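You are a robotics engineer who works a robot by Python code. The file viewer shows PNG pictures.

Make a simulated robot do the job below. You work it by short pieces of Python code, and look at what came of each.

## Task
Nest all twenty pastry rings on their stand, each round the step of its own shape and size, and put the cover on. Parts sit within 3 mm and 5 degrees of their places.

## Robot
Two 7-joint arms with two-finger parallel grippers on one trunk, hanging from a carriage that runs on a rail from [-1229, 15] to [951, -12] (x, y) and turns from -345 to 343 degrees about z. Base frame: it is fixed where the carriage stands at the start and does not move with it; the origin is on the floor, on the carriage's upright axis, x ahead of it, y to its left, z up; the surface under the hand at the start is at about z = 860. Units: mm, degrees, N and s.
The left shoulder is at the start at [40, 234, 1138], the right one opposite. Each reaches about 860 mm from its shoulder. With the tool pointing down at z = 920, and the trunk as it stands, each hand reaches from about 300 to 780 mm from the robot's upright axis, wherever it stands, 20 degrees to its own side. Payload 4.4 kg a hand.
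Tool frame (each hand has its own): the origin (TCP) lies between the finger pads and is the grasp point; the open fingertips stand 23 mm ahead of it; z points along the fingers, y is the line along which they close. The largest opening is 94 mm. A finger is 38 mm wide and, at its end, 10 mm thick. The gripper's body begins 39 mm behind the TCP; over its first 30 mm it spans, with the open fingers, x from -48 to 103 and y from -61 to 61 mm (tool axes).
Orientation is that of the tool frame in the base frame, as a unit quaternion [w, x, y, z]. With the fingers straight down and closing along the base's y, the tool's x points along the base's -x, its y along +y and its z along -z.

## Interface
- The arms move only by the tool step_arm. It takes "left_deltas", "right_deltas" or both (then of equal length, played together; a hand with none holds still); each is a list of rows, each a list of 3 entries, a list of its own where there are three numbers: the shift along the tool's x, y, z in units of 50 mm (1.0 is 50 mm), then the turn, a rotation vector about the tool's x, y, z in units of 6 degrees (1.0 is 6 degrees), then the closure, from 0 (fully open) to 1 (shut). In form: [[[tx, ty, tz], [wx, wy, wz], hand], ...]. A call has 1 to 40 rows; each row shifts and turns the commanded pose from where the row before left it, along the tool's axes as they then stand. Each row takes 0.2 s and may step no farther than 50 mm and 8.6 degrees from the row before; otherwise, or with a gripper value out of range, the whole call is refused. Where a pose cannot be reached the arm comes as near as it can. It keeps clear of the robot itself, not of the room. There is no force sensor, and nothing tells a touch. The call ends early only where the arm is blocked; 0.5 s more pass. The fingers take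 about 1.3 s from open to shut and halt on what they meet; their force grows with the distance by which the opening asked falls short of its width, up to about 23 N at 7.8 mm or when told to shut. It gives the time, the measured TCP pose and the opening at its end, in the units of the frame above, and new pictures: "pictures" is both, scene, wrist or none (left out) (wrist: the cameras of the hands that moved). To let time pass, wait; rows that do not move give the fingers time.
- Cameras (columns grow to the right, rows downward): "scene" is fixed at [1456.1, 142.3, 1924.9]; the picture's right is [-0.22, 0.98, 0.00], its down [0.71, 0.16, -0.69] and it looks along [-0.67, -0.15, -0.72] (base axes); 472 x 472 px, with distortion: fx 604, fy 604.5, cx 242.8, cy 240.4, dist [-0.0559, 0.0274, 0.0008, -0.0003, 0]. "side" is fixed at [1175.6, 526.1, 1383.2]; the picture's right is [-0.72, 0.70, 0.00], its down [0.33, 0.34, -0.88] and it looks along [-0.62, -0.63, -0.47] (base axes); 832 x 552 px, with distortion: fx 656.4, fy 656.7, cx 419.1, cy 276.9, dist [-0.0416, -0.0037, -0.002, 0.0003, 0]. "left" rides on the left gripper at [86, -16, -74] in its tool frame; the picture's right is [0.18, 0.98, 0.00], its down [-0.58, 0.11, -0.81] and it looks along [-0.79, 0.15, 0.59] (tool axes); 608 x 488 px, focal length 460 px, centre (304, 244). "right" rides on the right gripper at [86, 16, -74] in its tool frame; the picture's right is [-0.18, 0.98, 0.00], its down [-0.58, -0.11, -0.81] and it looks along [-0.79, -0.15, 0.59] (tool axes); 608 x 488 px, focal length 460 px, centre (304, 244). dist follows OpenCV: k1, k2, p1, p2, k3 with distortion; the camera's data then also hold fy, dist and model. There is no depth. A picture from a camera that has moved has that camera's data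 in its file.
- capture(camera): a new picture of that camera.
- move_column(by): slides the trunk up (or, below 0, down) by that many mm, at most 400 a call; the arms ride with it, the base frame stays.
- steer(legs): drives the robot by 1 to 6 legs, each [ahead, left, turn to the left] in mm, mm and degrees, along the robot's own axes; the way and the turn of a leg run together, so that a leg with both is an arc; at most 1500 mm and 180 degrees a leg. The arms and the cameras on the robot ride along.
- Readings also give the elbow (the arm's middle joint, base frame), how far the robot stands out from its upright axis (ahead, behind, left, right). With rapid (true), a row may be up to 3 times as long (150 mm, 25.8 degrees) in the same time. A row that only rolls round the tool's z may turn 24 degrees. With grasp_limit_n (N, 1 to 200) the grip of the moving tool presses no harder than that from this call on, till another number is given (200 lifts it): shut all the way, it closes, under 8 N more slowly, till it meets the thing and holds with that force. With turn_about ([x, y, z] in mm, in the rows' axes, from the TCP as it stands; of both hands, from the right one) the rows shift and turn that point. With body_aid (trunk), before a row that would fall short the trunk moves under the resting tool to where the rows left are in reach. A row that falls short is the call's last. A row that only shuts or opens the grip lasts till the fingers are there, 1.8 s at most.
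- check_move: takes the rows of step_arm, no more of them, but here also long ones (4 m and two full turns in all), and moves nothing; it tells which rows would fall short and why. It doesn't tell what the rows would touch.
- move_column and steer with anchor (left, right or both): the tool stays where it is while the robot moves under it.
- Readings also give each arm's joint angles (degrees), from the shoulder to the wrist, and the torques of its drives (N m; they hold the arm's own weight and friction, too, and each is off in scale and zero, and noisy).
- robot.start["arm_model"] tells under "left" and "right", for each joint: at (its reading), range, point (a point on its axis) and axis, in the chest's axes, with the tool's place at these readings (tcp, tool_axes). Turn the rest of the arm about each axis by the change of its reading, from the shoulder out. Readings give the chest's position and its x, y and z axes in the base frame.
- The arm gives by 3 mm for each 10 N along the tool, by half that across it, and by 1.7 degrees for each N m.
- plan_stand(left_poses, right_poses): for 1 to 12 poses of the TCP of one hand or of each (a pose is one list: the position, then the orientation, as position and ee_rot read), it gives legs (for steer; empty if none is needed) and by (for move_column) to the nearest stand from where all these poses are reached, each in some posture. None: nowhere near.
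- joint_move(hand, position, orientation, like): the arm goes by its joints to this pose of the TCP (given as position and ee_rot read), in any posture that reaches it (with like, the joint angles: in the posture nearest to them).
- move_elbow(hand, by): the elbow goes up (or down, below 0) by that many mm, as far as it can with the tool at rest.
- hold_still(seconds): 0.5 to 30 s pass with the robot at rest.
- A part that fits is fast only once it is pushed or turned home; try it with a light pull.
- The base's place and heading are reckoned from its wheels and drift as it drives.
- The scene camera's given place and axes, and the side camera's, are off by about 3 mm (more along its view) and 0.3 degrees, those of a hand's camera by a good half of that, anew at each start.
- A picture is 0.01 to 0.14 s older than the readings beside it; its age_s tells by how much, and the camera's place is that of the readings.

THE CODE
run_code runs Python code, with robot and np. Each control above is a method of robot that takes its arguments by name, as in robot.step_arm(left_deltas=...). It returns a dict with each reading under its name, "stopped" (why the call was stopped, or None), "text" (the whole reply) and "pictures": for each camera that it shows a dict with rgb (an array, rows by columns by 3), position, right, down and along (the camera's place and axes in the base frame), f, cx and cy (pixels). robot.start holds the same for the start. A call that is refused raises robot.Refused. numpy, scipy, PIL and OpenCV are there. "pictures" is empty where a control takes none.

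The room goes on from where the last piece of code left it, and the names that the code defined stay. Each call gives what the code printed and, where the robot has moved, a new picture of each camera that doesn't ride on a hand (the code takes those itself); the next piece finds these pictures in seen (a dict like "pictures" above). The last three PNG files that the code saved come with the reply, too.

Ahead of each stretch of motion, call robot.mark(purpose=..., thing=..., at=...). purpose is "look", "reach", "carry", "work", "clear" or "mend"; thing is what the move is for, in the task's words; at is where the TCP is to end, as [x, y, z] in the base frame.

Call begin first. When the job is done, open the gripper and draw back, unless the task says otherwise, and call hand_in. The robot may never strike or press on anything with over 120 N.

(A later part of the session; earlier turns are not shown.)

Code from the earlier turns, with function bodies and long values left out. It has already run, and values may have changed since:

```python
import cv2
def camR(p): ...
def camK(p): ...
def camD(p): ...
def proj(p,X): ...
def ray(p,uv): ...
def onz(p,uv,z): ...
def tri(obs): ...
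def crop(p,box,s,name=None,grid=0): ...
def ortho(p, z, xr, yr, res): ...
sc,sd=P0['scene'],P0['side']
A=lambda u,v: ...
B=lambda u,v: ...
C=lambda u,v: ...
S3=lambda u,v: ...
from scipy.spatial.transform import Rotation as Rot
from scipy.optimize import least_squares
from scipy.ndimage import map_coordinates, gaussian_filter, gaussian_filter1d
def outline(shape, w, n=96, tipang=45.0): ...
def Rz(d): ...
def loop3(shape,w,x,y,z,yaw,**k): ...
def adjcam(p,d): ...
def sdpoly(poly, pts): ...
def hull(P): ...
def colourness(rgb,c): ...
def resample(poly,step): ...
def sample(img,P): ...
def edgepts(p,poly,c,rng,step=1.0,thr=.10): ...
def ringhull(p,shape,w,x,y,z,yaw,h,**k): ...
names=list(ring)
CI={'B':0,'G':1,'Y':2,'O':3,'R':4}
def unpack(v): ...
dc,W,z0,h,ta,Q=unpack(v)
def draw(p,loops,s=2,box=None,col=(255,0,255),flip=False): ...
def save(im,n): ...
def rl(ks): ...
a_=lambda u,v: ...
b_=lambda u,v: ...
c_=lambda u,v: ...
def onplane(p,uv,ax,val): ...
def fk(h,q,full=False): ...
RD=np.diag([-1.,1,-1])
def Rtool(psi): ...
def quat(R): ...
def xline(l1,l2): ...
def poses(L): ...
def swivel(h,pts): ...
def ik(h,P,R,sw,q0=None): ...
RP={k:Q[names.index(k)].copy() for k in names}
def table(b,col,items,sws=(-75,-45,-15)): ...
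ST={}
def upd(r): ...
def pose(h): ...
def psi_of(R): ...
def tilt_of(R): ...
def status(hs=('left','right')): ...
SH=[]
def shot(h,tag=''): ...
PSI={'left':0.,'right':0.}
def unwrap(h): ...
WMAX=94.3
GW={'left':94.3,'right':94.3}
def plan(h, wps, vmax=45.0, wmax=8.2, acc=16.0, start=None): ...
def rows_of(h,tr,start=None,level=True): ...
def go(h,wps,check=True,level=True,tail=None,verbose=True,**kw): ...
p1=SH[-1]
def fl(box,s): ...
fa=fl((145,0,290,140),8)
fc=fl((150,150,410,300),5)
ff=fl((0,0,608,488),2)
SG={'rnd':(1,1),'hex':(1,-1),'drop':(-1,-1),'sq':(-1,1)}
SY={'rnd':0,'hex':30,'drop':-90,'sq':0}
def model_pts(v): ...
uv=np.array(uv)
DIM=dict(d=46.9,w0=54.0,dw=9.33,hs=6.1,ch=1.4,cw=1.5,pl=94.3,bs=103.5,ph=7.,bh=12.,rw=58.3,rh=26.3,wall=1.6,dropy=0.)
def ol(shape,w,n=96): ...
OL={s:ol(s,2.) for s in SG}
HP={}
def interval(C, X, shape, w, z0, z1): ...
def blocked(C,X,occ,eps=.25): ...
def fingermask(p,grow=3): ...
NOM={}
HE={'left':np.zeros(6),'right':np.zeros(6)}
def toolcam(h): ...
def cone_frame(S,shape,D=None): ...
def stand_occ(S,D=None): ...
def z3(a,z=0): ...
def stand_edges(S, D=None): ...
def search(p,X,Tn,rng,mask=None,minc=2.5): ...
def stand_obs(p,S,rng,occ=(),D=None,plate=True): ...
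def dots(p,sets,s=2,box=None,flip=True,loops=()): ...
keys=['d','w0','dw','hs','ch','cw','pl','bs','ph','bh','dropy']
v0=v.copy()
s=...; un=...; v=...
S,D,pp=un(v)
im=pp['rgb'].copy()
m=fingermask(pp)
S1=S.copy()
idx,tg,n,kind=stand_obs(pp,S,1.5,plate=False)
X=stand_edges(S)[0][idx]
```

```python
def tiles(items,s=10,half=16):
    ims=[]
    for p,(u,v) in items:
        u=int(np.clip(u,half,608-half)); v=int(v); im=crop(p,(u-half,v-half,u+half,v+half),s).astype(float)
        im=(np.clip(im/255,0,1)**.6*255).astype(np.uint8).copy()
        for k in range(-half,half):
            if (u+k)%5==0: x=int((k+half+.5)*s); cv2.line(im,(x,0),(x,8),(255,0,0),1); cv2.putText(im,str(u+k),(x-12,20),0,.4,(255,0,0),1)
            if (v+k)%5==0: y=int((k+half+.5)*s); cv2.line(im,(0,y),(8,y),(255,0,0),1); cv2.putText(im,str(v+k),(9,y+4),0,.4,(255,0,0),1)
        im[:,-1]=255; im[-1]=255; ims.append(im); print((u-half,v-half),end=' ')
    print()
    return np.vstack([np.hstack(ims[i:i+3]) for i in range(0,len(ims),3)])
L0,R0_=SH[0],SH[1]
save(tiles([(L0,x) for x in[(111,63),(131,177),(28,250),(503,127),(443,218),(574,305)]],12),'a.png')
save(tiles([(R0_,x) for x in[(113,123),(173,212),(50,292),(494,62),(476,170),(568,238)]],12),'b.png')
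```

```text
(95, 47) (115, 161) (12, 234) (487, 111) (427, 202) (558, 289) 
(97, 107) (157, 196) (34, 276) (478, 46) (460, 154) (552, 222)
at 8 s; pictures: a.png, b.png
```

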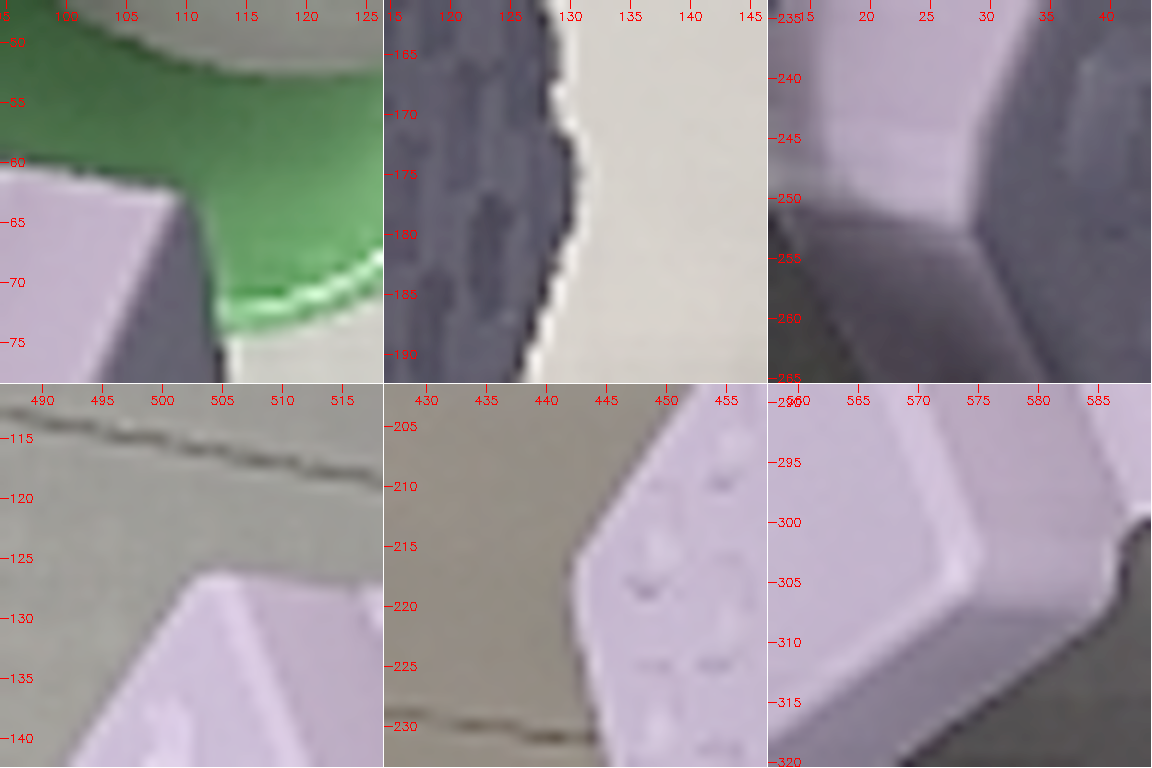

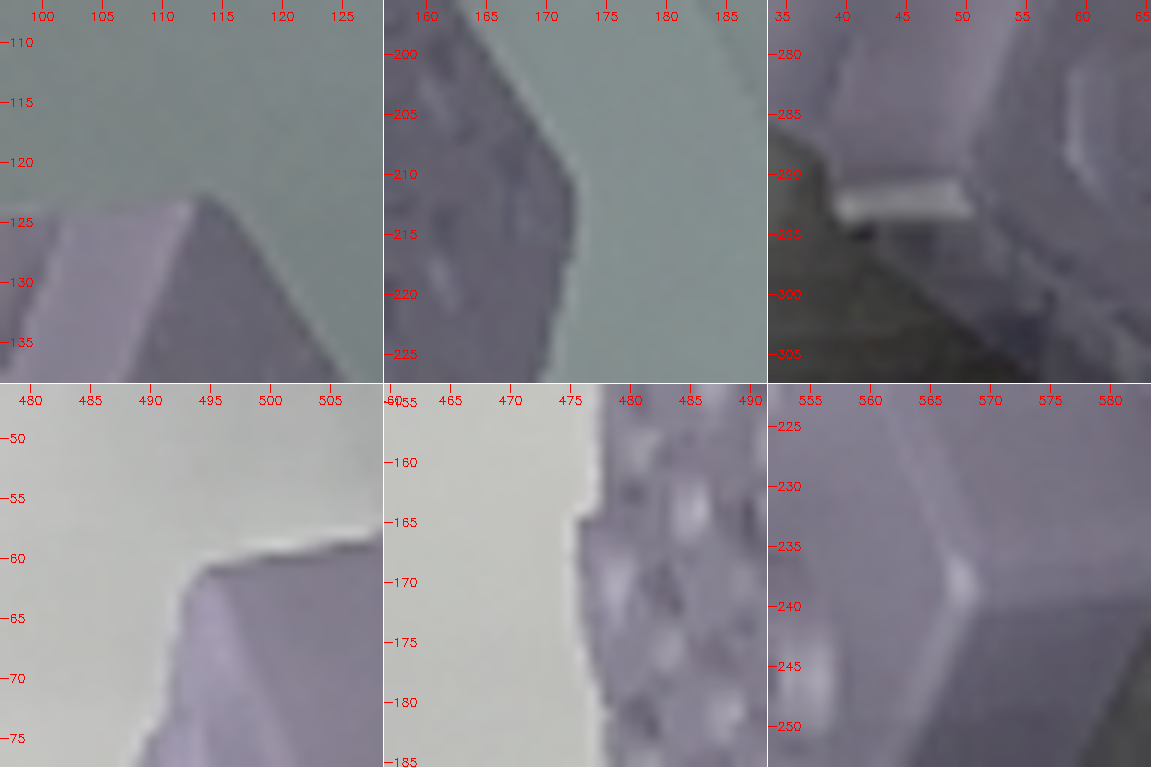

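```python
FC={'left':np.array([(110.3,62),(130.3,176),(28.5,250.5),(503.8,125.5),(441.8,217.5),(574.5,305)]),
    'right':np.array([(114,122),(173,211.5),(49.5,291.5),(493.3,60.3),(475.5,170.5),(568.5,238.3)])}
def fpts(g,w=94.2):
    return np.array([[x,sg*(w/2+g[0]),z] for sg in(-1,1) for x,z in((g[2],g[3]),(-g[2],g[3]),(g[2],g[1]))])
def f(v):
    return np.r_[np.concatenate([(proj(adjcam(NOM[h],v[i*6:i*6+6]),fpts(v[12:]))-FC[h]).ravel()/.7 for i,h in enumerate(('left','right'))]),v[:12]/np.tile([1.7]*3+[.2]*3,2),(v[12]-.5)/.6,(v[14]-18.7)/.3,(v[15]-22.7)/.3]
s=least_squares(f,np.r_[np.zeros(12),.5,-29,19,23]); print(s.x); print(s.fun.round(1))
HE['left']=s.x[:6].copy(); HE['right']=s.x[6:12].copy(); FG=s.x[12:].copy()
def worldcam(p,he=None,src='cam'):
    h=p['hand']; q=adjcam(NOM[h],HE[h] if he is None else he)
    if src=='cam':
        R=camR(p).T@camR(NOM[h]); P=np.array(p['position'])-R@NOM[h]['position']
    else: P,R=p['P'],p['R']
    o=dict(p); o['position']=P+R@q['position']; o['right'],o['down'],o['along']=camR(q)@R.T; o['TP']=P; o['TR']=R
    return o
def fit_stand_cam(p,S,rngs=(6,3,1.5),occ=()):
    S=np.array(S,float)
    for rng in rngs:
        idx,tg,n,kind=stand_obs(p,S,rng,occ); wt=np.where(kind>=2,.5,1); X=stand_edges([0,0,0,0])[0][idx]
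        s=least_squares(lambda S:((proj(p,X@Rz(S[3]).T+S[:3])-tg)*n).sum(1)*wt,S,loss='cauchy',f_scale=max(.3,rng/4)); S=s.x
    return S,len(idx),np.median(np.abs(s.fun))
pw=worldcam(p1); print(pw['TP'],p1['P'])
Sg=S1+np.r_[pw['position']-p1['position'],0]
S,n_,e=fit_stand_cam(pw,Sg); print(S,n_,e)
RWID=lambda c:DIM['rw']-CI[c]*9.33
def fit_table_ring(p,k,q0,z0,rngs=(10,5,2,1.5),free_z=False):
    v=np.r_[q0[:3],z0]; m=fingermask(p,2)
    for rng in rngs:
        e=edgepts(p,ringhull(p,k[1:],RWID(k[0]),v[0],v[1],v[3],v[2],DIM['rh']),k[0],rng)
        if len(e): e=e[m[e[:,1].round().astype(int),e[:,0].round().astype(int)]==0]
        if len(e)<10: return None,0,0,e
        s=least_squares(lambda v:np.r_[sdpoly(ringhull(p,k[1:],RWID(k[0]),v[0],v[1],v[3],v[2],DIM['rh']),e),(v[3]-z0)*(.05 if free_z else 20),(v[2]-q0[2])*.01],v,loss='cauchy',f_scale=max(.3,rng/4)); v=s.x
    return v,len(e),np.median(np.abs(s.fun)),e
print(fit_table_ring(pw,'Rsq',RP['Rsq'],S[2]-19.8)[:3],fit_table_ring(pw,'Rsq',RP['Rsq'],S[2]-19.8,free_z=True)[:3])
for cam in(adjcam(sc,dc[0]),adjcam(sd,dc[1])): print(fit_stand_cam(cam,S,(3,2,1.5)))
```

```text
[ -1.32  -0.23   2.49   0.06   0.03  -0.12   0.98   0.23  -1.53   0.06  -0.04   0.23   0.99 -29.36  18.55  22.67]
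[ 0.7 -0.2 -0.7  1.4 -0.  -0.3 -0.2 -0.2  0.8 -1.3 -0.4  0.5  0.2 -0.6 -1.3 -1.   0.6  0.7 -0.3 -0.5  0.3  2.   0.1 -0.5 -0.8 -0.1  1.5  0.3  0.1 -0.6  0.6
  0.1 -0.9  0.3 -0.2  1.1  0.8 -0.5 -0.1]
[ 471.55  125.29 1009.35] [ 471.5  125.9 1009.3]
[483.15  25.76 879.59  -0.62] 1158 0.10372557421387574
(array([ 417.01, -114.35,    0.01,  859.79]), 115, np.float64(0.27267002372661014)) (array([ 418.  , -106.09,   -1.65,  865.53]), 117, np.float64(0.1780647058010689))
(array([486.72,  27.16, 887.66,  -0.52]), 1406, np.float64(0.5374335851110007))
(array([482.29,  24.65, 880.93,  -0.63]), 1225, np.float64(0.4307546496959045))
at 8 s; pictures: none, as the robot has not moved
```

```python
STAND=S.copy(); ZT=860.
r=go('left',[dict(p=[417,-85,945],psi=-91,w=40)])
p2=shot('left','preRsq'); pw=worldcam(p2); print(pw['TP'],p2['P'])
v_,n_,e_,E_=fit_table_ring(pw,'Rsq',[417,-114,-1],ZT); print(v_,n_,e_,fit_table_ring(pw,'Rsq',v_,ZT,free_z=True)[:3])
save(dots(pw,[(E_,(0,255,0))],2.5,(0,0,608,360),loops=[loop3('sq',RWID('R'),v_[0],v_[1],z,v_[2]) for z in(ZT,ZT+DIM['rh'])]),'a.png')
```

```text
left 8 rows -> [415.7 -84.4 947.5] err [-1.3  0.6  2.5] psi -91.1 tilt [0. 0.] w 42.8 elb [339.9, 218.3, 1211.8] q [ 53   2 -97  75  55 -75 -11] chest 1438.5
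[417.76 -83.98 947.53] [415.7 -84.4 947.5]
[ 417.56 -107.99   -1.06  867.27] 230 0.15981664579405386 (array([ 417.56, -107.99,   -1.06,  867.27]), 231, np.float64(0.1573706366666243))
at 11 s; pictures: scene, side, a.png
```

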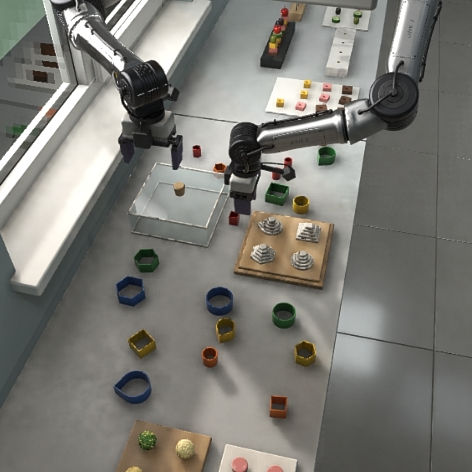

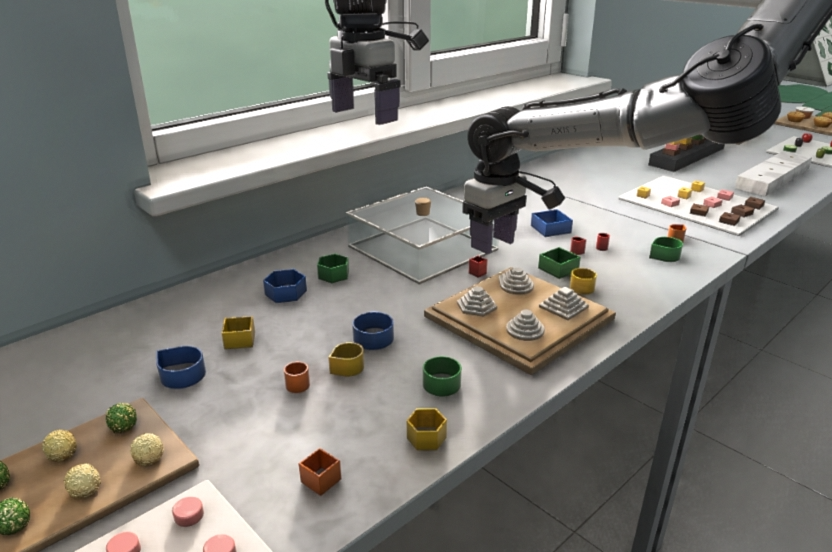

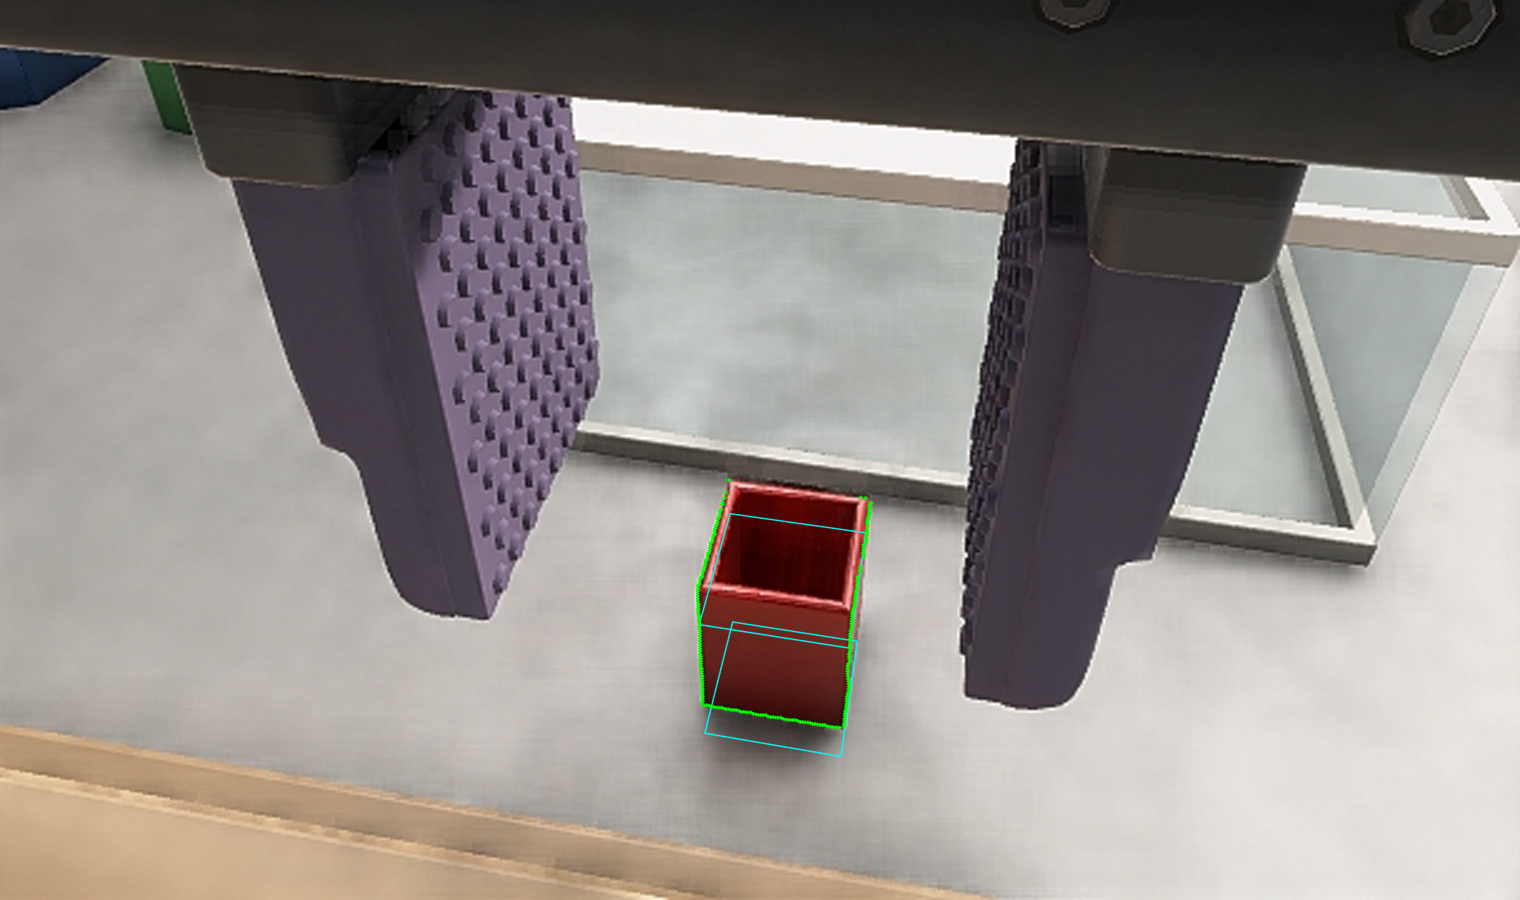

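```python
DIM.update(rw=59.1,rh=26.3,wall=1.8,rt=.7,rb=.3)
RWID=lambda c,D=None:(D or DIM)['rw']-CI[c]*DIM['dw']
def ring_edges(k,C,D=None):
    # edges of ring k in its own frame (origin: centre of the foot), seen from C (own frame)
    D=D or DIM; sh=k[1:]; m,t,nn=OL[sh]; r=RWID(k[0],D)/2; h=D['rh']; T=z3(t); N=z3(nn); out=[]
    def tube(rc,zc,rho,sgn,kind,cond):
        X=z3(m*rc,zc); V=C-X; V/=np.linalg.norm(V,axis=1)[:,None]; u=np.cross(T,V); u/=np.linalg.norm(u,axis=1)[:,None]
        u*=np.sign((u*N).sum(1)*sgn[0]+u[:,2]*sgn[1]+1e-12)[:,None]
        out.append((X+u*rho,T,u,cond((V*N).sum(1)),np.full(len(X),kind)))
    tube(r-D['rb'],D['rb'],D['rb'],(1,-1),0,lambda f:f>.03)            # foot, near side
    tube(r-D['rt'],h-D['rt'],D['rt'],(1,1),1,lambda f:f<-.03)          # rim, far outer
    tube(r-D['wall']+D['rt'],h-D['rt'],D['rt'],(-1,1),2,lambda f:f>.1) # rim, near inner
    tube(r-D['wall']+D['rb'],D['rb'],D['rb'],(-1,-1),3,lambda f:f<-.1) # foot, far inner
    o=outline(sh,2*r,96 if sh in('sq','hex') else 384); d=o-C[:2]; c0=-C[:2]
    ang=np.arctan2(c0[0]*d[:,1]-c0[1]*d[:,0],d@c0); zs=np.linspace(1.5,h-1.5,16)
    for i in(ang.argmin(),ang.argmax()):
        u=np.r_[o[i]/np.linalg.norm(o[i]),0]; cut={'sq':.12,'hex':.05}.get(sh,0)
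        out.append((np.c_[np.tile(o[i],(16,1)),zs]-u*cut,np.tile([0,0,1.],(16,1)),np.tile(u,(16,1)),np.ones(16,bool),np.full(16,4)))
    return [np.concatenate([o[i] for o in out]) for i in range(5)]
def ring_occ(k,R,T): return (R,np.array(T,float),k[1:],RWID(k[0]),0,DIM['rh'],RWID(k[0])-2*DIM['wall'])
def finger_occ(p):
    if 'TP' not in p: return []
    occ=[]
    for sg in(1,-1):
        for x in(-12.7,0,12.7): occ.append((p['TR'],p['TP']+p['TR']@[x,sg*(p['w']/2+.6+6.7),0],'sq',13.4,-39,23.2,0))
    return occ
def ring_obs(p,k,R,T,rng,occ=(),D=None,mask='finger'):
    X,Tn,u,sel,kind=ring_edges(k,R.T@(p['position']-T),D); idx=np.where(sel)[0]
    Xw=X[idx]@R.T+T
    vis=~blocked(p['position'],Xw+(u[idx]@R.T)*.8,[ring_occ(k,R,T)]+list(occ))
    idx=idx[vis]; m=fingermask(p,2)
    if mask!='finger': m=(m==2).astype(np.uint8)
    ok,tg,n=search(p,Xw[vis],Tn[idx]@R.T,rng,m,minc=2)
    return idx[ok],tg[ok],n[ok],kind[idx[ok]]
def ring_res(p,k,R,T,ob,D=None):
    X=ring_edges(k,R.T@(p['position']-T),D)[0][ob[0]]; return ((proj(p,X@R.T+T)-ob[1])*ob[2]).sum(1)
def rob(r,s): return np.sign(r)*s*np.sqrt(np.log1p((r/s)**2))
kk=['rw','rh','wall','rt','rb']; v=np.r_[417.5,-113.5,-1,[DIM[k] for k in kk]]; v0=v.copy()
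for rng in(5,3,2,1.5):
    D={**DIM,**dict(zip(kk,v[3:]))}; ob=ring_obs(pw,'Rsq',Rz(v[2]),np.r_[v[:2],ZT],rng,D=D)
    s=least_squares(lambda v:np.r_[rob(ring_res(pw,'Rsq',Rz(v[2]),np.r_[v[:2],ZT],ob,{**DIM,**dict(zip(kk,v[3:]))}),rng/4),(v-v0)[3:]*[.1,.3,.1,2,2]],v); v=s.x; print(v,len(ob[0]),np.median(np.abs(s.fun)))
save(dots(pw,[(ob[1],(0,255,0))],10,(245,55,345,180)),'a.png')
for s_ in SH: 
    w_=worldcam(s_); print(w_['TP']-s_['P'],tilt_of(w_['TR']),tilt_of(s_['R']),psi_of(w_['TR'])-psi_of(s_['R']))
print(robot.capture(camera='left')['text'])
```

```text
[ 418.25 -112.99   -1.76   59.32   27.83    2.17    0.73    0.38] 152 0.34403632027381614
[ 418.24 -113.11   -1.43   59.48   28.01    2.01    0.72    0.3 ] 152 0.12841234140325478
[ 418.21 -113.17   -1.32   59.6    27.92    2.06    0.69    0.29] 152 0.10360188412672515
[ 418.2  -113.19   -1.27   59.64   27.87    2.1     0.68    0.29] 152 0.08653315851382279
[ 1.66 -0.35 -0.45] [-0.03 -0.04] [0.   0.11] -0.0007378813145735421
[-2.24 -0.11  1.65] [-0.04 -0.02] [-0.11 -0.  ] -0.21356749186219195
[ 0.05 -0.61  0.05] [0.16 0.06] [0.24 0.08] 0.030301707441296344
[2.06 0.42 0.03] [0.14 0.07] [0. 0.] 0.12367164449138102
taken
at 11 s; pictures: a.png
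```

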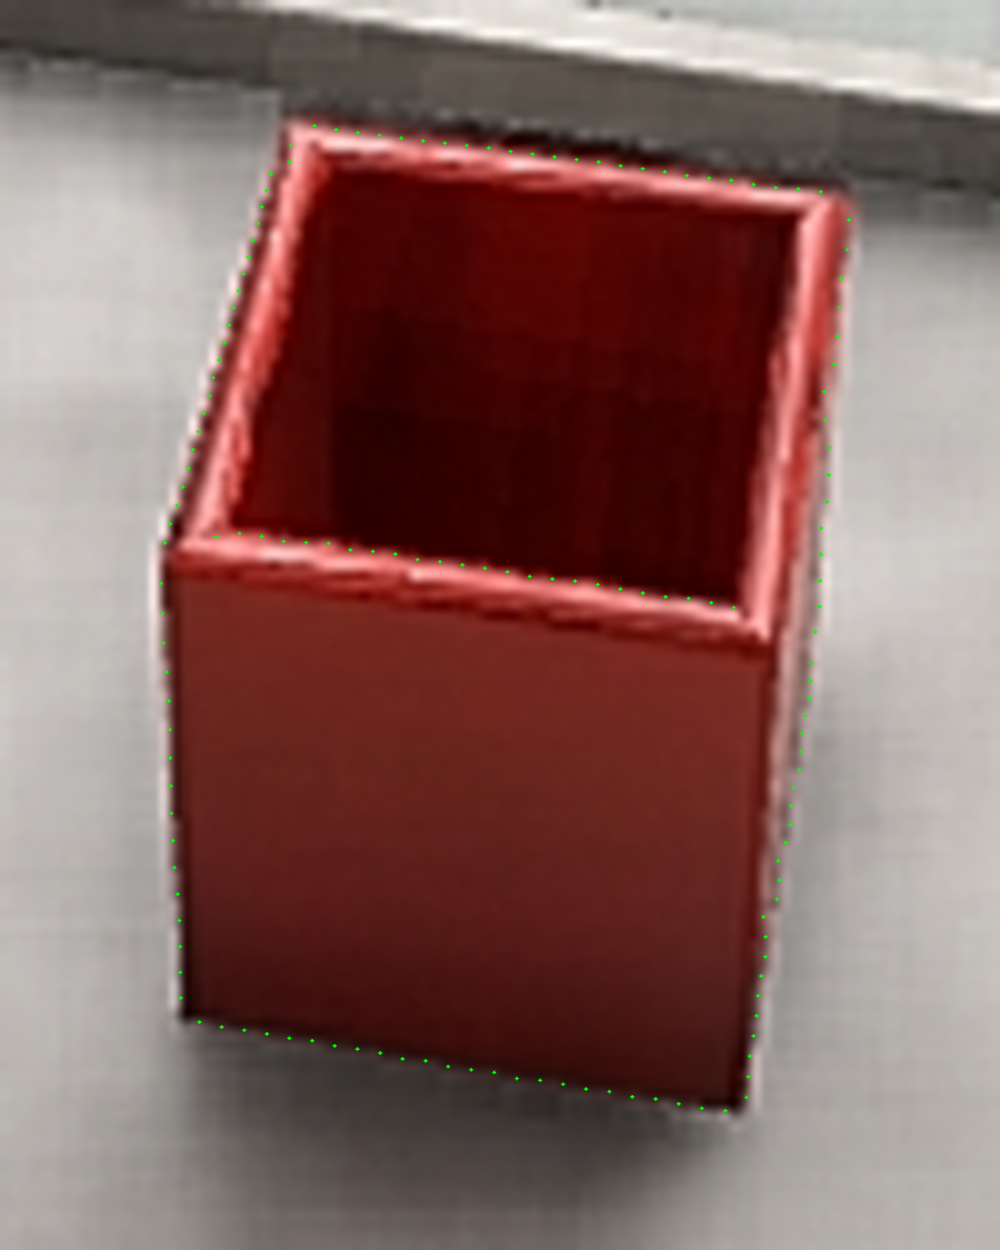

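```python
CMD={'left':(np.array([417.3,-84.2,947.4]),Rtool(-91.0)),'right':(np.array([535.6,-256.,1148.6]),Rtool(0.1))}
PSI['left']=-91.; PSI['right']=.1
def rows_from(P,R,tr):
    rows=[]
    for t in tr:
        Rn=Rtool(t[3])
        rows.append([(R.T@(t[:3]-P)/50).tolist(),(np.degrees(Rot.from_matrix(R.T@Rn).as_rotvec())/6).tolist(),float(np.clip(1-t[4]/WMAX,0,1))]); P,R=t[:3],Rn
    return rows
def go(h,wps,check=True,tail=None,tag='',**kw):
    pk={k:kw.pop(k) for k in('vmax','wmax','acc') if k in kw}
    tr=plan(h,wps,start=(CMD[h][0],PSI[h]),**pk); rows=rows_from(*CMD[h],tr)
    if tail is not None: rows.append([[0,0,0],[0,0,0],float(np.clip(1-tail/WMAX,0,1))])
    if check:
        c=robot.check_move(**{h+'_deltas':rows[:40]})['text']
        if 'every row is in reach' not in c: raise RuntimeError('CHECK '+c)
    for i in range(0,len(rows),40):
        r=upd(robot.step_arm(**{h+'_deltas':rows[i:i+40]},**kw))
        if r['stopped']: break
    PSI[h]=tr[-1,3]; GW[h]=tr[-1,4] if tail is None else tail; CMD[h]=(tr[-1,:3].copy(),Rtool(tr[-1,3]))
    p=shot(h,tag); p['cmd']=tr[-1,:4].copy(); w=worldcam(p); P,R=pose(h)
    print(f'{h} {len(rows)} rows -> cmd',tr[-1,:4],'read',P-tr[-1,:3],'cam',w['TP']-tr[-1,:3],'dpsi %.2f'%((psi_of(w['TR'])-tr[-1,3]+180)%360-180),'tilt',tilt_of(w['TR']),'w',ST[h+'_gripper_width'],'\n    elb',ST[h+'_elbow'],'q',np.round(ST[h+'_joint angles']).astype(int),'chest',ST['chest position'][2],'t',ST['time'])
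    if r['stopped']: print(r['text']); raise RuntimeError('stopped '+str(r['stopped']))
    return p
p3=go('left',[dict(p=[417.8,-112,922],psi=-91.3,r=15),dict(p=[417.8,-112,899],v=15)],tail=0,grasp_limit_n=12,tag='gripRsq')
save(draw(p3,[],2.5,(0,0,608,360),flip=True),'a.png')
```

```text
left 6 rows -> cmd [ 417.8 -112.   899.   -91.3] read [-1.4  0.9  0.5] cam [-0.62  1.    0.9 ] dpsi 0.28 tilt [0.02 0.14] w 21.4 
    elb [315.2, 170.9, 1194.4] q [ 49  -5 -98  61  54 -69 -16] chest 1438.5 t 13.5
at 14 s; pictures: scene, side, a.png
```

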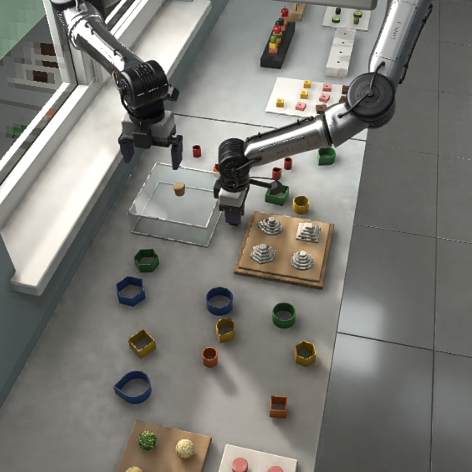

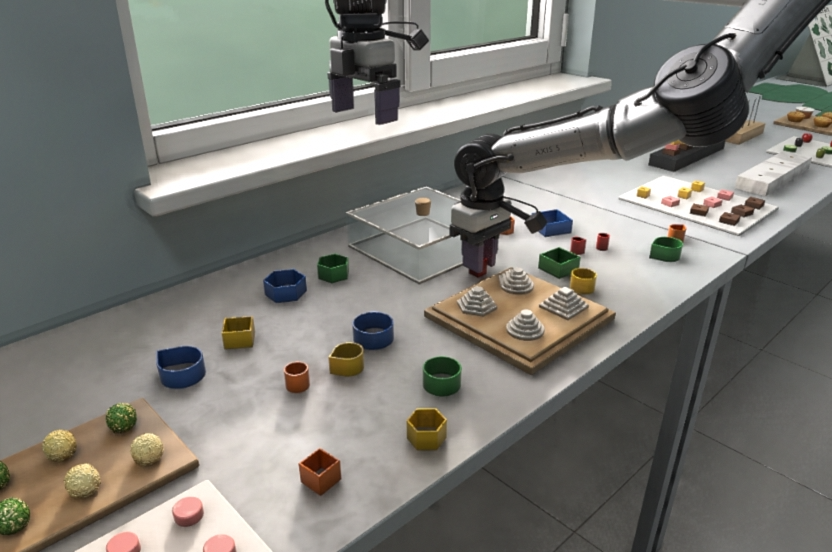

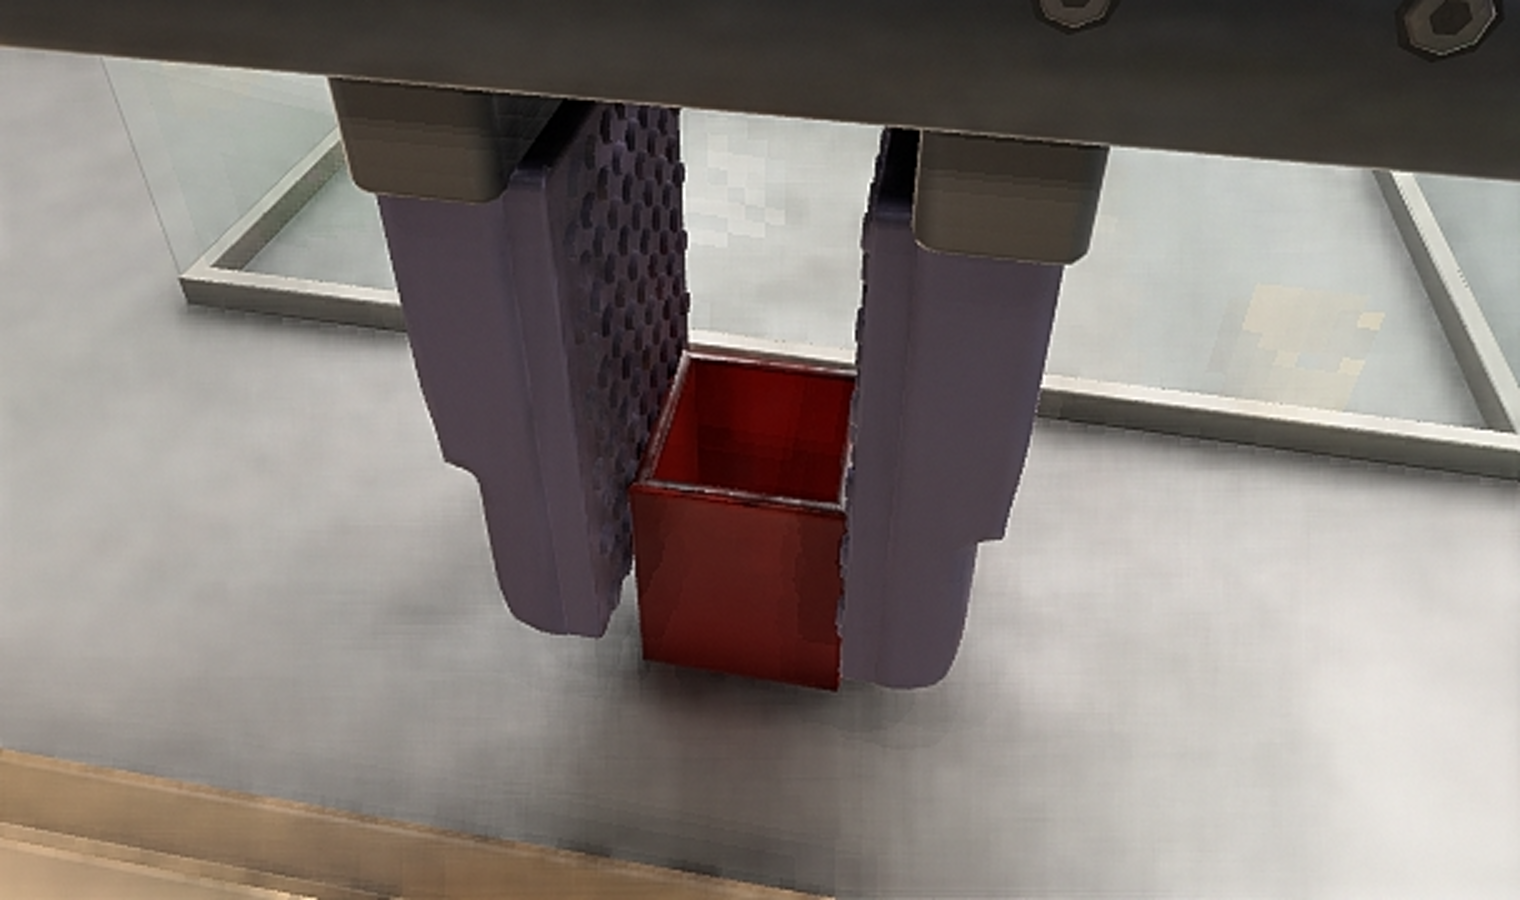

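```python
def cone_xy(sh,S=None):
    S=STAND if S is None else S; return cone_frame(S,sh)[1]
c=cone_xy('sq'); print(c)
robot.mark(purpose='carry',thing='red square pastry ring',at=[c[0],c[1],943])
p4=go('left',[dict(p=[417.8,-112,980],r=45),dict(p=[c[0],c[1],975],psi=-90.8,r=12),dict(p=[c[0],c[1],961],v=15)],tag='hovRsq')
save(draw(p4,[],2.5,(0,0,608,360),flip=True),'a.png')
```

```text
[436.97  72.95 879.59]
left 10 rows -> cmd [436.97  72.95 961.   -90.8 ] read [ 0.23 -0.55 -0.6 ] cam [-0.21  1.56  0.11] dpsi 0.17 tilt [-0.22 -0.25] w 21.4 
    elb [333.0, 359.7, 1239.9] q [ 56  24 -97  92  58 -72 -16] chest 1438.0 t 16.0
at 16 s; pictures: scene, side, a.png
```

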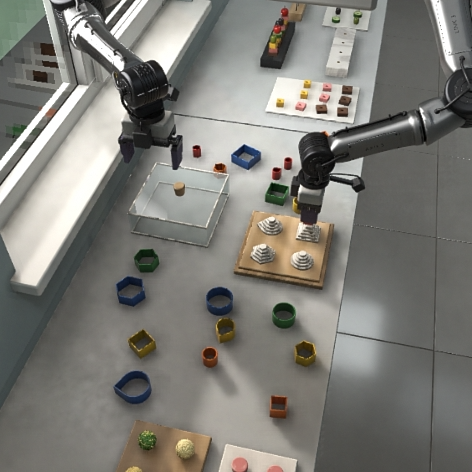

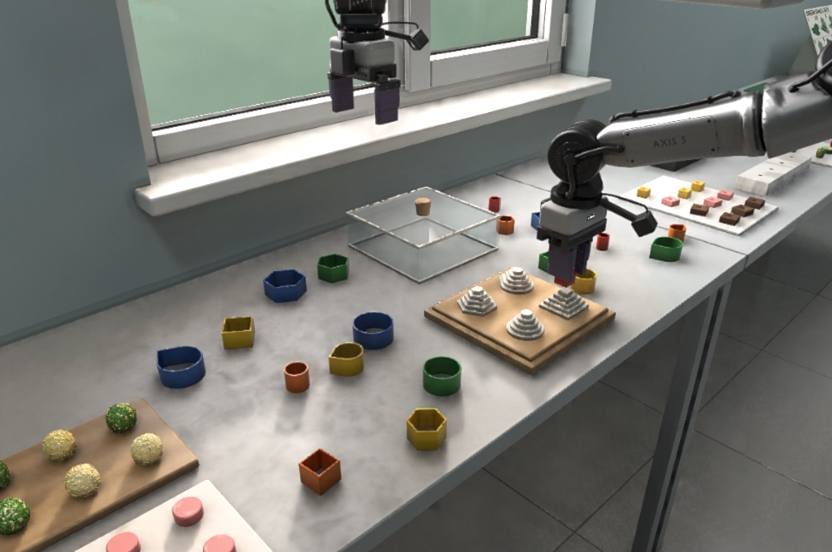

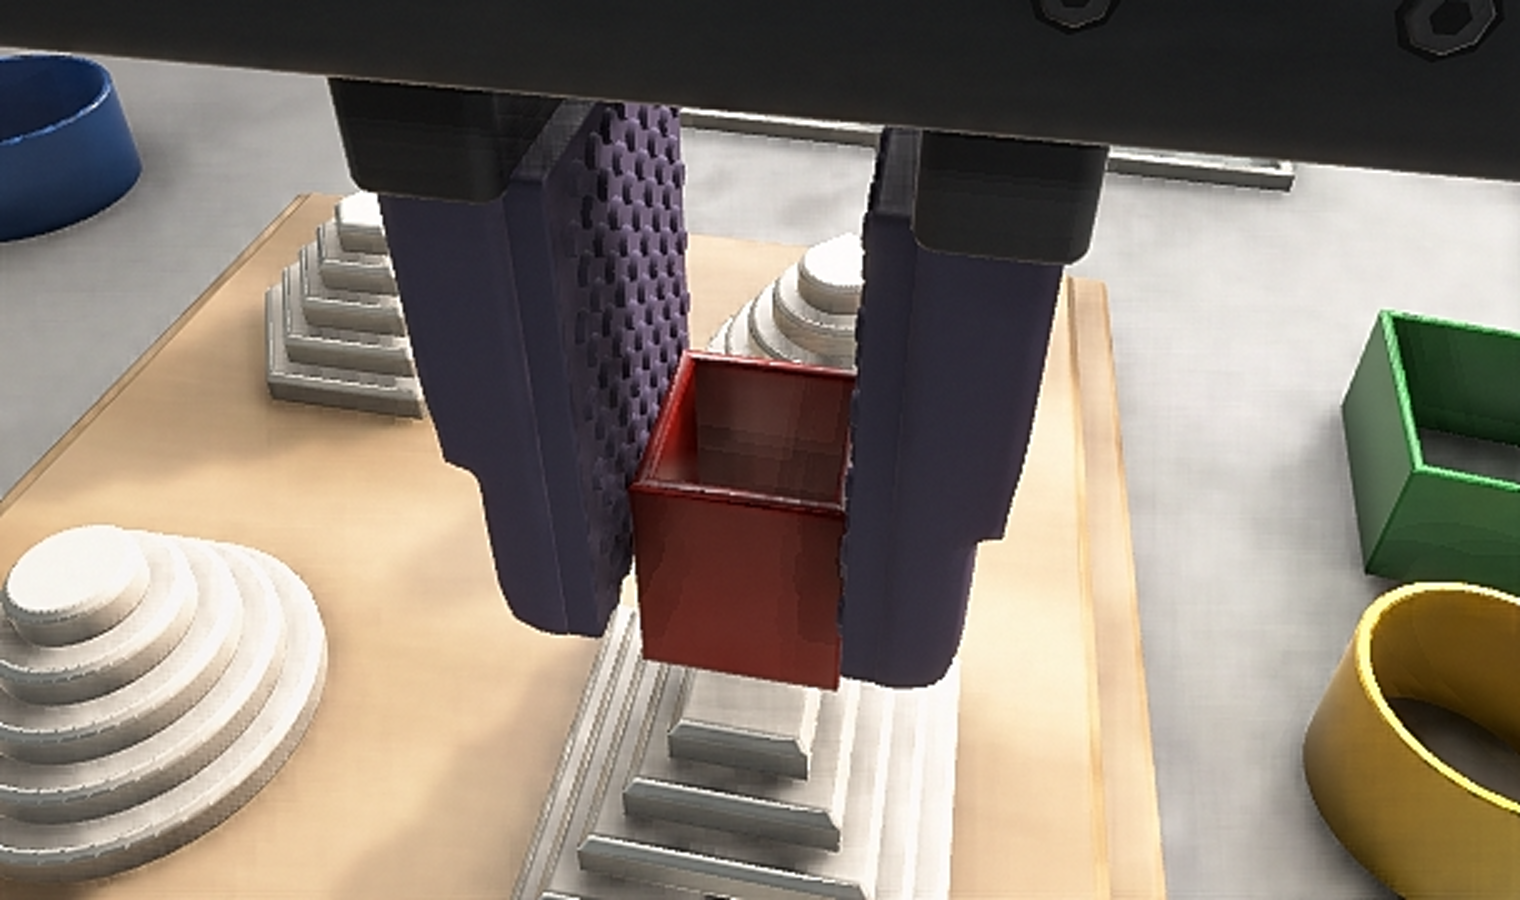

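```python
def basepose(p):
    w=worldcam(p); P=(w['TP']+p['P'])/2; R=Rot.from_matrix([w['TR'],p['R']]).mean().as_matrix(); return P,R
def camat(p,P,R,he):
    q=adjcam(NOM[p['hand']],he); o=dict(p); o['position']=P+R@q['position']; o['right'],o['down'],o['along']=camR(q)@R.T; o['TP']=P; o['TR']=R; return o
class BA:
    def __init__(s): s.v={}; s.pr={}; s.blocks=[]
    def add(s,n,v,sig=None,mu=None):
        s.v[n]=np.atleast_1d(np.array(v,float))
        if sig is not None: s.pr[n]=(s.v[n].copy() if mu is None else np.array(mu,float),np.array(sig,float))
    def solve(s,blocks,it=4,fs=.4):
        ns=list(s.v); off=np.cumsum([0]+[len(s.v[n]) for n in ns]); O=dict(zip(ns,off)); N=off[-1]
        for _ in range(it):
            H=np.eye(N)*1e-6; g=np.zeros(N); s.stat=[]
            for n,(mu,sg) in s.pr.items():
                i=O[n]+np.arange(len(mu)); H[i,i]+=1/sg**2*np.ones(len(mu)); g[i]+=(s.v[n]-mu)/sg**2
            for deps,fn,wt,name in blocks:
                r=fn(s.v); J=[]; I=[]
                if len(r)==0: continue
                for n in deps:
                    for j in range(len(s.v[n])):
                        s.v[n][j]+=1e-3; J.append((fn(s.v)-r)/1e-3); s.v[n][j]-=1e-3; I.append(O[n]+j)
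                J=np.array(J).T; w=wt**2/(1+(r/fs)**2) if not name.startswith('!') else np.full(len(r),wt**2)
                H[np.ix_(I,I)]+=J.T@(J*w[:,None]); g[I]+=J.T@(w*r); s.stat.append((name,len(r),round(float(np.median(np.abs(r))),2)))
            d=-np.linalg.solve(H,g)
            for n in ns: s.v[n]+=d[O[n]:O[n]+len(s.v[n])]
        C=np.linalg.inv(H); s.sd={n:np.sqrt(np.diag(C))[O[n]:O[n]+len(s.v[n])] for n in ns}
KS=['d','w0','dw','hs','ch','cw','pl','bs','ph','bh','dropy']; KR=['rw','rh','wall','rt']
def Dof(v): return {**DIM,**dict(zip(KS,v['ds'])),**dict(zip(KR,v['dr']))}
def rv(a): return Rot.from_rotvec(np.radians(a)).as_matrix()
ba=BA()
ba.add('ds',[DIM[k] for k in KS],[1,1,.3,.3,.3,.3,2,2,1,1,1]); ba.add('dr',[59.3,27.5,2,.7],[2,2,.5,.1])
ba.add('S',STAND); ba.add('zt',[861.],[5])
for h_ in HE: ba.add('he'+h_,HE[h_],[1.7]*3+[.2]*3,np.zeros(6))
ba.add('fg',FG,[.6,3,.3,.3],[.5,-29,18.7,22.7])
FIX={'scene':sc,'side':sd}
for i,n_ in enumerate(FIX): ba.add(n_,dc[i],[3,3,4,.3,.3,.3],np.zeros(6))
for k in names: ba.add(k,RP[k]+[0,0,0],[10,10,10])
ba.v['Rsq'][:]=[418,-112.5,-1.2]
VIEW={} # id -> dict(stand=bool, rings=[...], held=(k,name), ontable=bool)
def regshot(p,**kw):
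    p['base']=basepose(p); ba.add(f's{p["id"]}',np.zeros(6),[.65]*3+[.08]*3); VIEW[p['id']]=kw
def camof(v,i):
    if i in FIX: return adjcam(FIX[i],v[i])
    p=SH[i]; d=v[f's{i}']; return camat(p,p['base'][0]+d[:3],rv(d[3:])@p['base'][1],v['he'+p['hand']])
def camdeps(i): return [i] if i in FIX else [f's{i}','he'+SH[i]['hand']]
def heldframe(c,g): return c['TR']@RD@rv(g[3:]),c['TP']+c['TR']@g[:3]
def mkblocks(rng,ids=None):
    v=ba.v; DIM.update({k:float(x) for k,x in Dof(v).items()}); B=[]
    for h_ in HE: B.append((['he'+h_,'fg'],lambda v,h_=h_:(proj(adjcam(NOM[h_],v['he'+h_]),fpts(v['fg']))-FC[h_]).ravel(),1/.8,'!fing'+h_))
    B.append((['S','zt','ds'],lambda v:np.array([v['S'][2]-v['ds'][8]-v['ds'][9]-v['zt'][0]]),10,'!z'))
    for i,V in VIEW.items():
        if ids is not None and i not in ids: continue
        c=camof(v,i); occ=[]; r_=min(rng,2) if i in FIX else rng; wt=.5 if i in FIX else 1.2; Sn=V.get('S','S')
        if V.get('held'):
            k,gn=V['held']; occ.append(ring_occ(k,*heldframe(c,v[gn])))
        for k in V.get('placed',[]):
            R,T=cone_frame(v[Sn],k[1:]); occ.append(ring_occ(k,R,T+[0,0,CI[k[0]]*DIM['hs']]))
        if V.get('stand'):
            idx,tg,n,kind=stand_obs(c,v[Sn],r_,occ); w_=np.where(kind>=2,.7,1)
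            B.append((camdeps(i)+[Sn,'ds'],lambda v,i=i,idx=idx,tg=tg,n=n,w_=w_,Sn=Sn:((proj(camof(v,i),stand_edges(v[Sn],Dof(v))[0][idx])-tg)*n).sum(1)*w_,wt*.7,f'stand{i}'))
        for k in V.get('rings',[]):
            ob=ring_obs(c,k,Rz(v[k][2]),np.r_[v[k][:2],v['zt']],r_,occ+stand_occ(v[Sn]))
            if i in FIX: m=np.isin(ob[3],(0,1,4)); ob=tuple(o[m][::2] for o in ob)
            if len(ob[0])>8: B.append((camdeps(i)+[k,'zt','dr','ds'],lambda v,i=i,k=k,ob=ob:ring_res(camof(v,i),k,Rz(v[k][2]),np.r_[v[k][:2],v['zt']],ob,Dof(v)),wt,f'{k}@{i}'))
        if V.get('held'):
            k,gn=V['held']; ob=ring_obs(c,k,*heldframe(c,v[gn]),r_,finger_occ(c),mask='body'); V['ob']=ob
            def fn(v,i=i,k=k,gn=gn,ob=ob):
                c=camof(v,i); return ring_res(c,k,*heldframe(c,v[gn]),ob,Dof(v))
            B.append((camdeps(i)+[gn,'dr','ds'],fn,wt,f'held{k}@{i}'))
            if V.get('ontable'): B.append((camdeps(i)+[gn,'zt'],lambda v,i=i,gn=gn:heldframe(camof(v,i),v[gn])[1][2:]-v['zt'],10,'!ontable'))
    return B
VIEW['scene']=dict(stand=True,rings=names); VIEW['side']=dict(stand=True,rings=names)
regshot(SH[0],rings=['Grnd','Yhex','Osq']); regshot(SH[1],rings=['Bhex','Ysq','Bdrop','Brnd','Ghex'])
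regshot(p1,stand=True,rings=['Rsq','Yrnd','Grnd']); regshot(p2,stand=True,rings=['Rsq'])
ba.add('gRsq',[1,0,39,0,0,90.],[5,.15,5,.5,1,.5],[0,0,39,0,0,90])
regshot(p3,held=('Rsq','gRsq'),ontable=True,stand=True); regshot(p4,held=('Rsq','gRsq'),stand=True,rings=['Gsq','Yrnd','Brnd'])
import time
for rng in(7,5,3,2,1.5,1.5):
    t0=time.time(); ba.solve(mkblocks(rng),it=2,fs=max(.3,rng/3)); print(rng,round(time.time()-t0,1),ba.v['S'],ba.v['zt'],ba.v['gRsq'])
for n_ in ba.v:
    print(n_,ba.v[n_],'+-',ba.sd[n_])
print(ba.stat)
```

```text
7 6.5 [482.99  25.72 880.39  -0.82] [862.55] [ 4.94 -0.43 33.47  1.6  -1.94 91.23]
5 6.8 [483.02  25.72 880.55  -0.85] [862.26] [ 4.9  -0.78 33.73  2.07 -0.23 90.09]
3 7.1 [483.01  25.92 880.72  -0.82] [861.81] [ 4.28 -0.77 34.55  2.72  0.45 90.49]
2 6.3 [483.03  26.   880.71  -0.79] [861.41] [ 3.49 -0.73 35.35  2.88  0.73 91.12]
1.5 5.9 [483.05  25.99 880.59  -0.77] [861.06] [ 2.53 -0.64 36.16  2.39  0.58 91.19]
1.5 7.2 [483.    26.05 880.57  -0.76] [860.98] [ 1.85 -0.54 36.61  1.94  0.27 91.06]
ds [ 46.27  53.83   9.25   6.03   1.32   1.35  92.21 103.07   7.48  12.11   1.88] +- [0.09 0.12 0.03 0.02 0.13 0.18 0.18 0.22 0.21 0.29 0.11]
dr [58.35 27.72  1.93  0.74] +- [0.08 0.11 0.06 0.1 ]
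S [483.    26.05 880.57  -0.76] +- [0.35 0.42 0.64 0.08]
zt [860.98] +- [0.65]
heleft [-2.72  0.55  4.39  0.11 -0.09  0.05] +- [0.39 0.18 0.49 0.05 0.06 0.07]
heright [-0.49 -0.12  0.53  0.05 -0.19  0.22] +- [0.42 0.24 0.52 0.08 0.09 0.09]
fg [  0.03 -28.38  18.27  22.57] +- [0.22 0.37 0.11 0.29]
scene [-1.86 -0.09 -2.13 -0.06 -0.19 -0.14] +- [1.87 2.31 2.62 0.11 0.09 0.07]
side [ 3.37  2.09  5.15  0.12 -0.08  0.02] +- [1.38 1.38 1.57 0.08 0.06 0.08]
Bsq [ 173.21 -135.86   64.68] +- [1.32 1.06 2.39]
Gsq [306.19 -25.19  82.3 ] +- [0.46 0.57 0.21]
Rsq [ 417.21 -113.11   -1.12] +- [0.42 0.55 0.3 ]
Rhex [ 178.96 -275.36   -7.92] +- [1.6  1.22 6.92]
Ohex [ 246.92 -191.45   25.38] +- [1.32 1.12 6.1 ]
Rdrop [225.6  -41.81 123.53] +- [1.28 0.99 8.  ]
Rrnd [176.53 -18.47   7.49] +- [ 1.44  0.99 10.  ]
Yrnd [333.26  40.98 215.72] +- [0.43 0.49 1.86]
Gdrop [119.94  79.78 -28.34] +- [1.63 1.03 3.24]
Odrop [ 46.28  60.93 181.5 ] +- [1.9  1.11 7.51]
Ghex [ 594.79 -280.17   15.83] +- [0.58 0.62 1.01]
Bhex [ 690.   -285.39   56.92] +- [0.63 0.61 0.39]
Ysq [ 816.12 -214.96  -35.62] +- [0.71 0.67 0.5 ]
Bdrop [ 914.85 -194.18  290.92] +- [0.86 0.78 0.81]
Ornd [817.41 -69.52  54.68] +- [0.85 0.85 9.97]
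Ydrop [744.89 -54.37 348.34] +- [0.91 0.87 4.22]
Brnd [674.08 -85.66  25.06] +- [0.52 0.53 1.75]
Grnd [681.56  58.13  11.41] +- [0.49 0.45 2.57]
Yhex [767.09 116.14  46.38] +- [0.57 0.51 0.7 ]
Osq [895.51  85.07   7.61] +- [0.77 0.64 0.57]
s0 [-0.48 -0.06  0.26 -0.04 -0.    0.  ] +- [0.5  0.51 0.51 0.07 0.07 0.07]
s1 [ 0.39  0.18  0.27  0.01 -0.04 -0.01] +- [0.5  0.55 0.5  0.07 0.07 0.07]
s2 [0.03 0.04 0.75 0.03 0.02 0.04] +- [0.38 0.39 0.36 0.06 0.05 0.05]
s3 [-0.03 -0.29 -0.24  0.04  0.   -0.02] +- [0.4  0.38 0.39 0.08 0.08 0.07]
gRsq [ 1.85 -0.54 36.61  1.94  0.27 91.06] +- [0.43 0.11 0.56 0.21 0.24 0.25]
s4 [ 0.01  0.41 -2.07 -0.    0.    0.  ] +- [0.65 0.39 0.36 0.08 0.08 0.08]
s5 [-0.09 -0.31  0.95 -0.05 -0.04 -0.05] +- [0.35 0.34 0.34 0.06 0.05 0.05]
[('!fingleft', 12, 0.42), ('!fingright', 12, 0.58), ('!z', 1, 0.0), ('standscene', 1516, 0.61), ('Bsq@scene', 64, 0.09), ('Gsq@scene', 60, 0.16), ('Rsq@scene', 64, 0.19), ('Rhex@scene', 64, 0.14), ('Ohex@scene', 64, 0.13), ('Rdrop@scene', 64, 0.24), ('Rrnd@scene', 63, 0.29), ('Yrnd@scene', 63, 0.38), ('Gdrop@scene', 60, 0.36), ('Odrop@scene', 63, 0.38), ('Ghex@scene', 64, 0.23), ('Bhex@scene', 56, 0.2), ('Ysq@scene', 64, 0.19), ('Bdrop@scene', 63, 0.18), ('Ornd@scene', 62, 0.33), ('Ydrop@scene', 58, 0.49), ('Brnd@scene', 62, 0.11), ('Grnd@scene', 63, 0.13), ('Yhex@scene', 63, 0.38), ('Osq@scene', 40, 0.3), ('standside', 1179, 0.45), ('Bsq@side', 64, 0.18), ('Gsq@side', 60, 0.43), ('Rsq@side', 64, 0.33), ('Rhex@side', 64, 0.35), ('Ohex@side', 64, 0.29), ('Rdrop@side', 64, 0.24), ('Rrnd@side', 63, 0.4), ('Yrnd@side', 58, 0.49), ('Gdrop@side', 64, 0.28), ('Odrop@side', 46, 0.21), ('Ghex@side', 63, 0.33), ('Bhex@side', 64, 0.24), ('Ysq@side', 63, 0.19), ('Bdrop@side', 63, 0.37), ('Ornd@side', 62, 0.37), ('Ydrop@side', 63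, 0.42), ('Brnd@side', 62, 0.21), ('Grnd@side', 63, 0.35), ('Yhex@side', 64, 0.44), ('Osq@side', 64, 0.19), ('Grnd@0', 152, 0.18), ('Yhex@0', 200, 0.18), ('Osq@0', 175, 0.15), ('Bhex@1', 215, 0.15), ('Ysq@1', 196, 0.19), ('Bdrop@1', 201, 0.13), ('Brnd@1', 125, 0.47), ('Ghex@1', 28, 0.25), ('stand2', 1147, 0.13), ('Rsq@2', 152, 0.24), ('Yrnd@2', 47, 0.39), ('Grnd@2', 55, 0.17), ('stand3', 36, 0.13), ('Rsq@3', 152, 0.21), ('stand4', 5, 0.17), ('heldRsq@4', 91, 0.2), ('!ontable', 1, 0.04), ('stand5', 648, 0.15), ('Gsq@5', 99, 0.1), ('Yrnd@5', 101, 0.39), ('Brnd@5', 67, 0.17), ('heldRsq@5', 95, 0.32)]
at 16 s; pictures: none, as the robot has not moved
```

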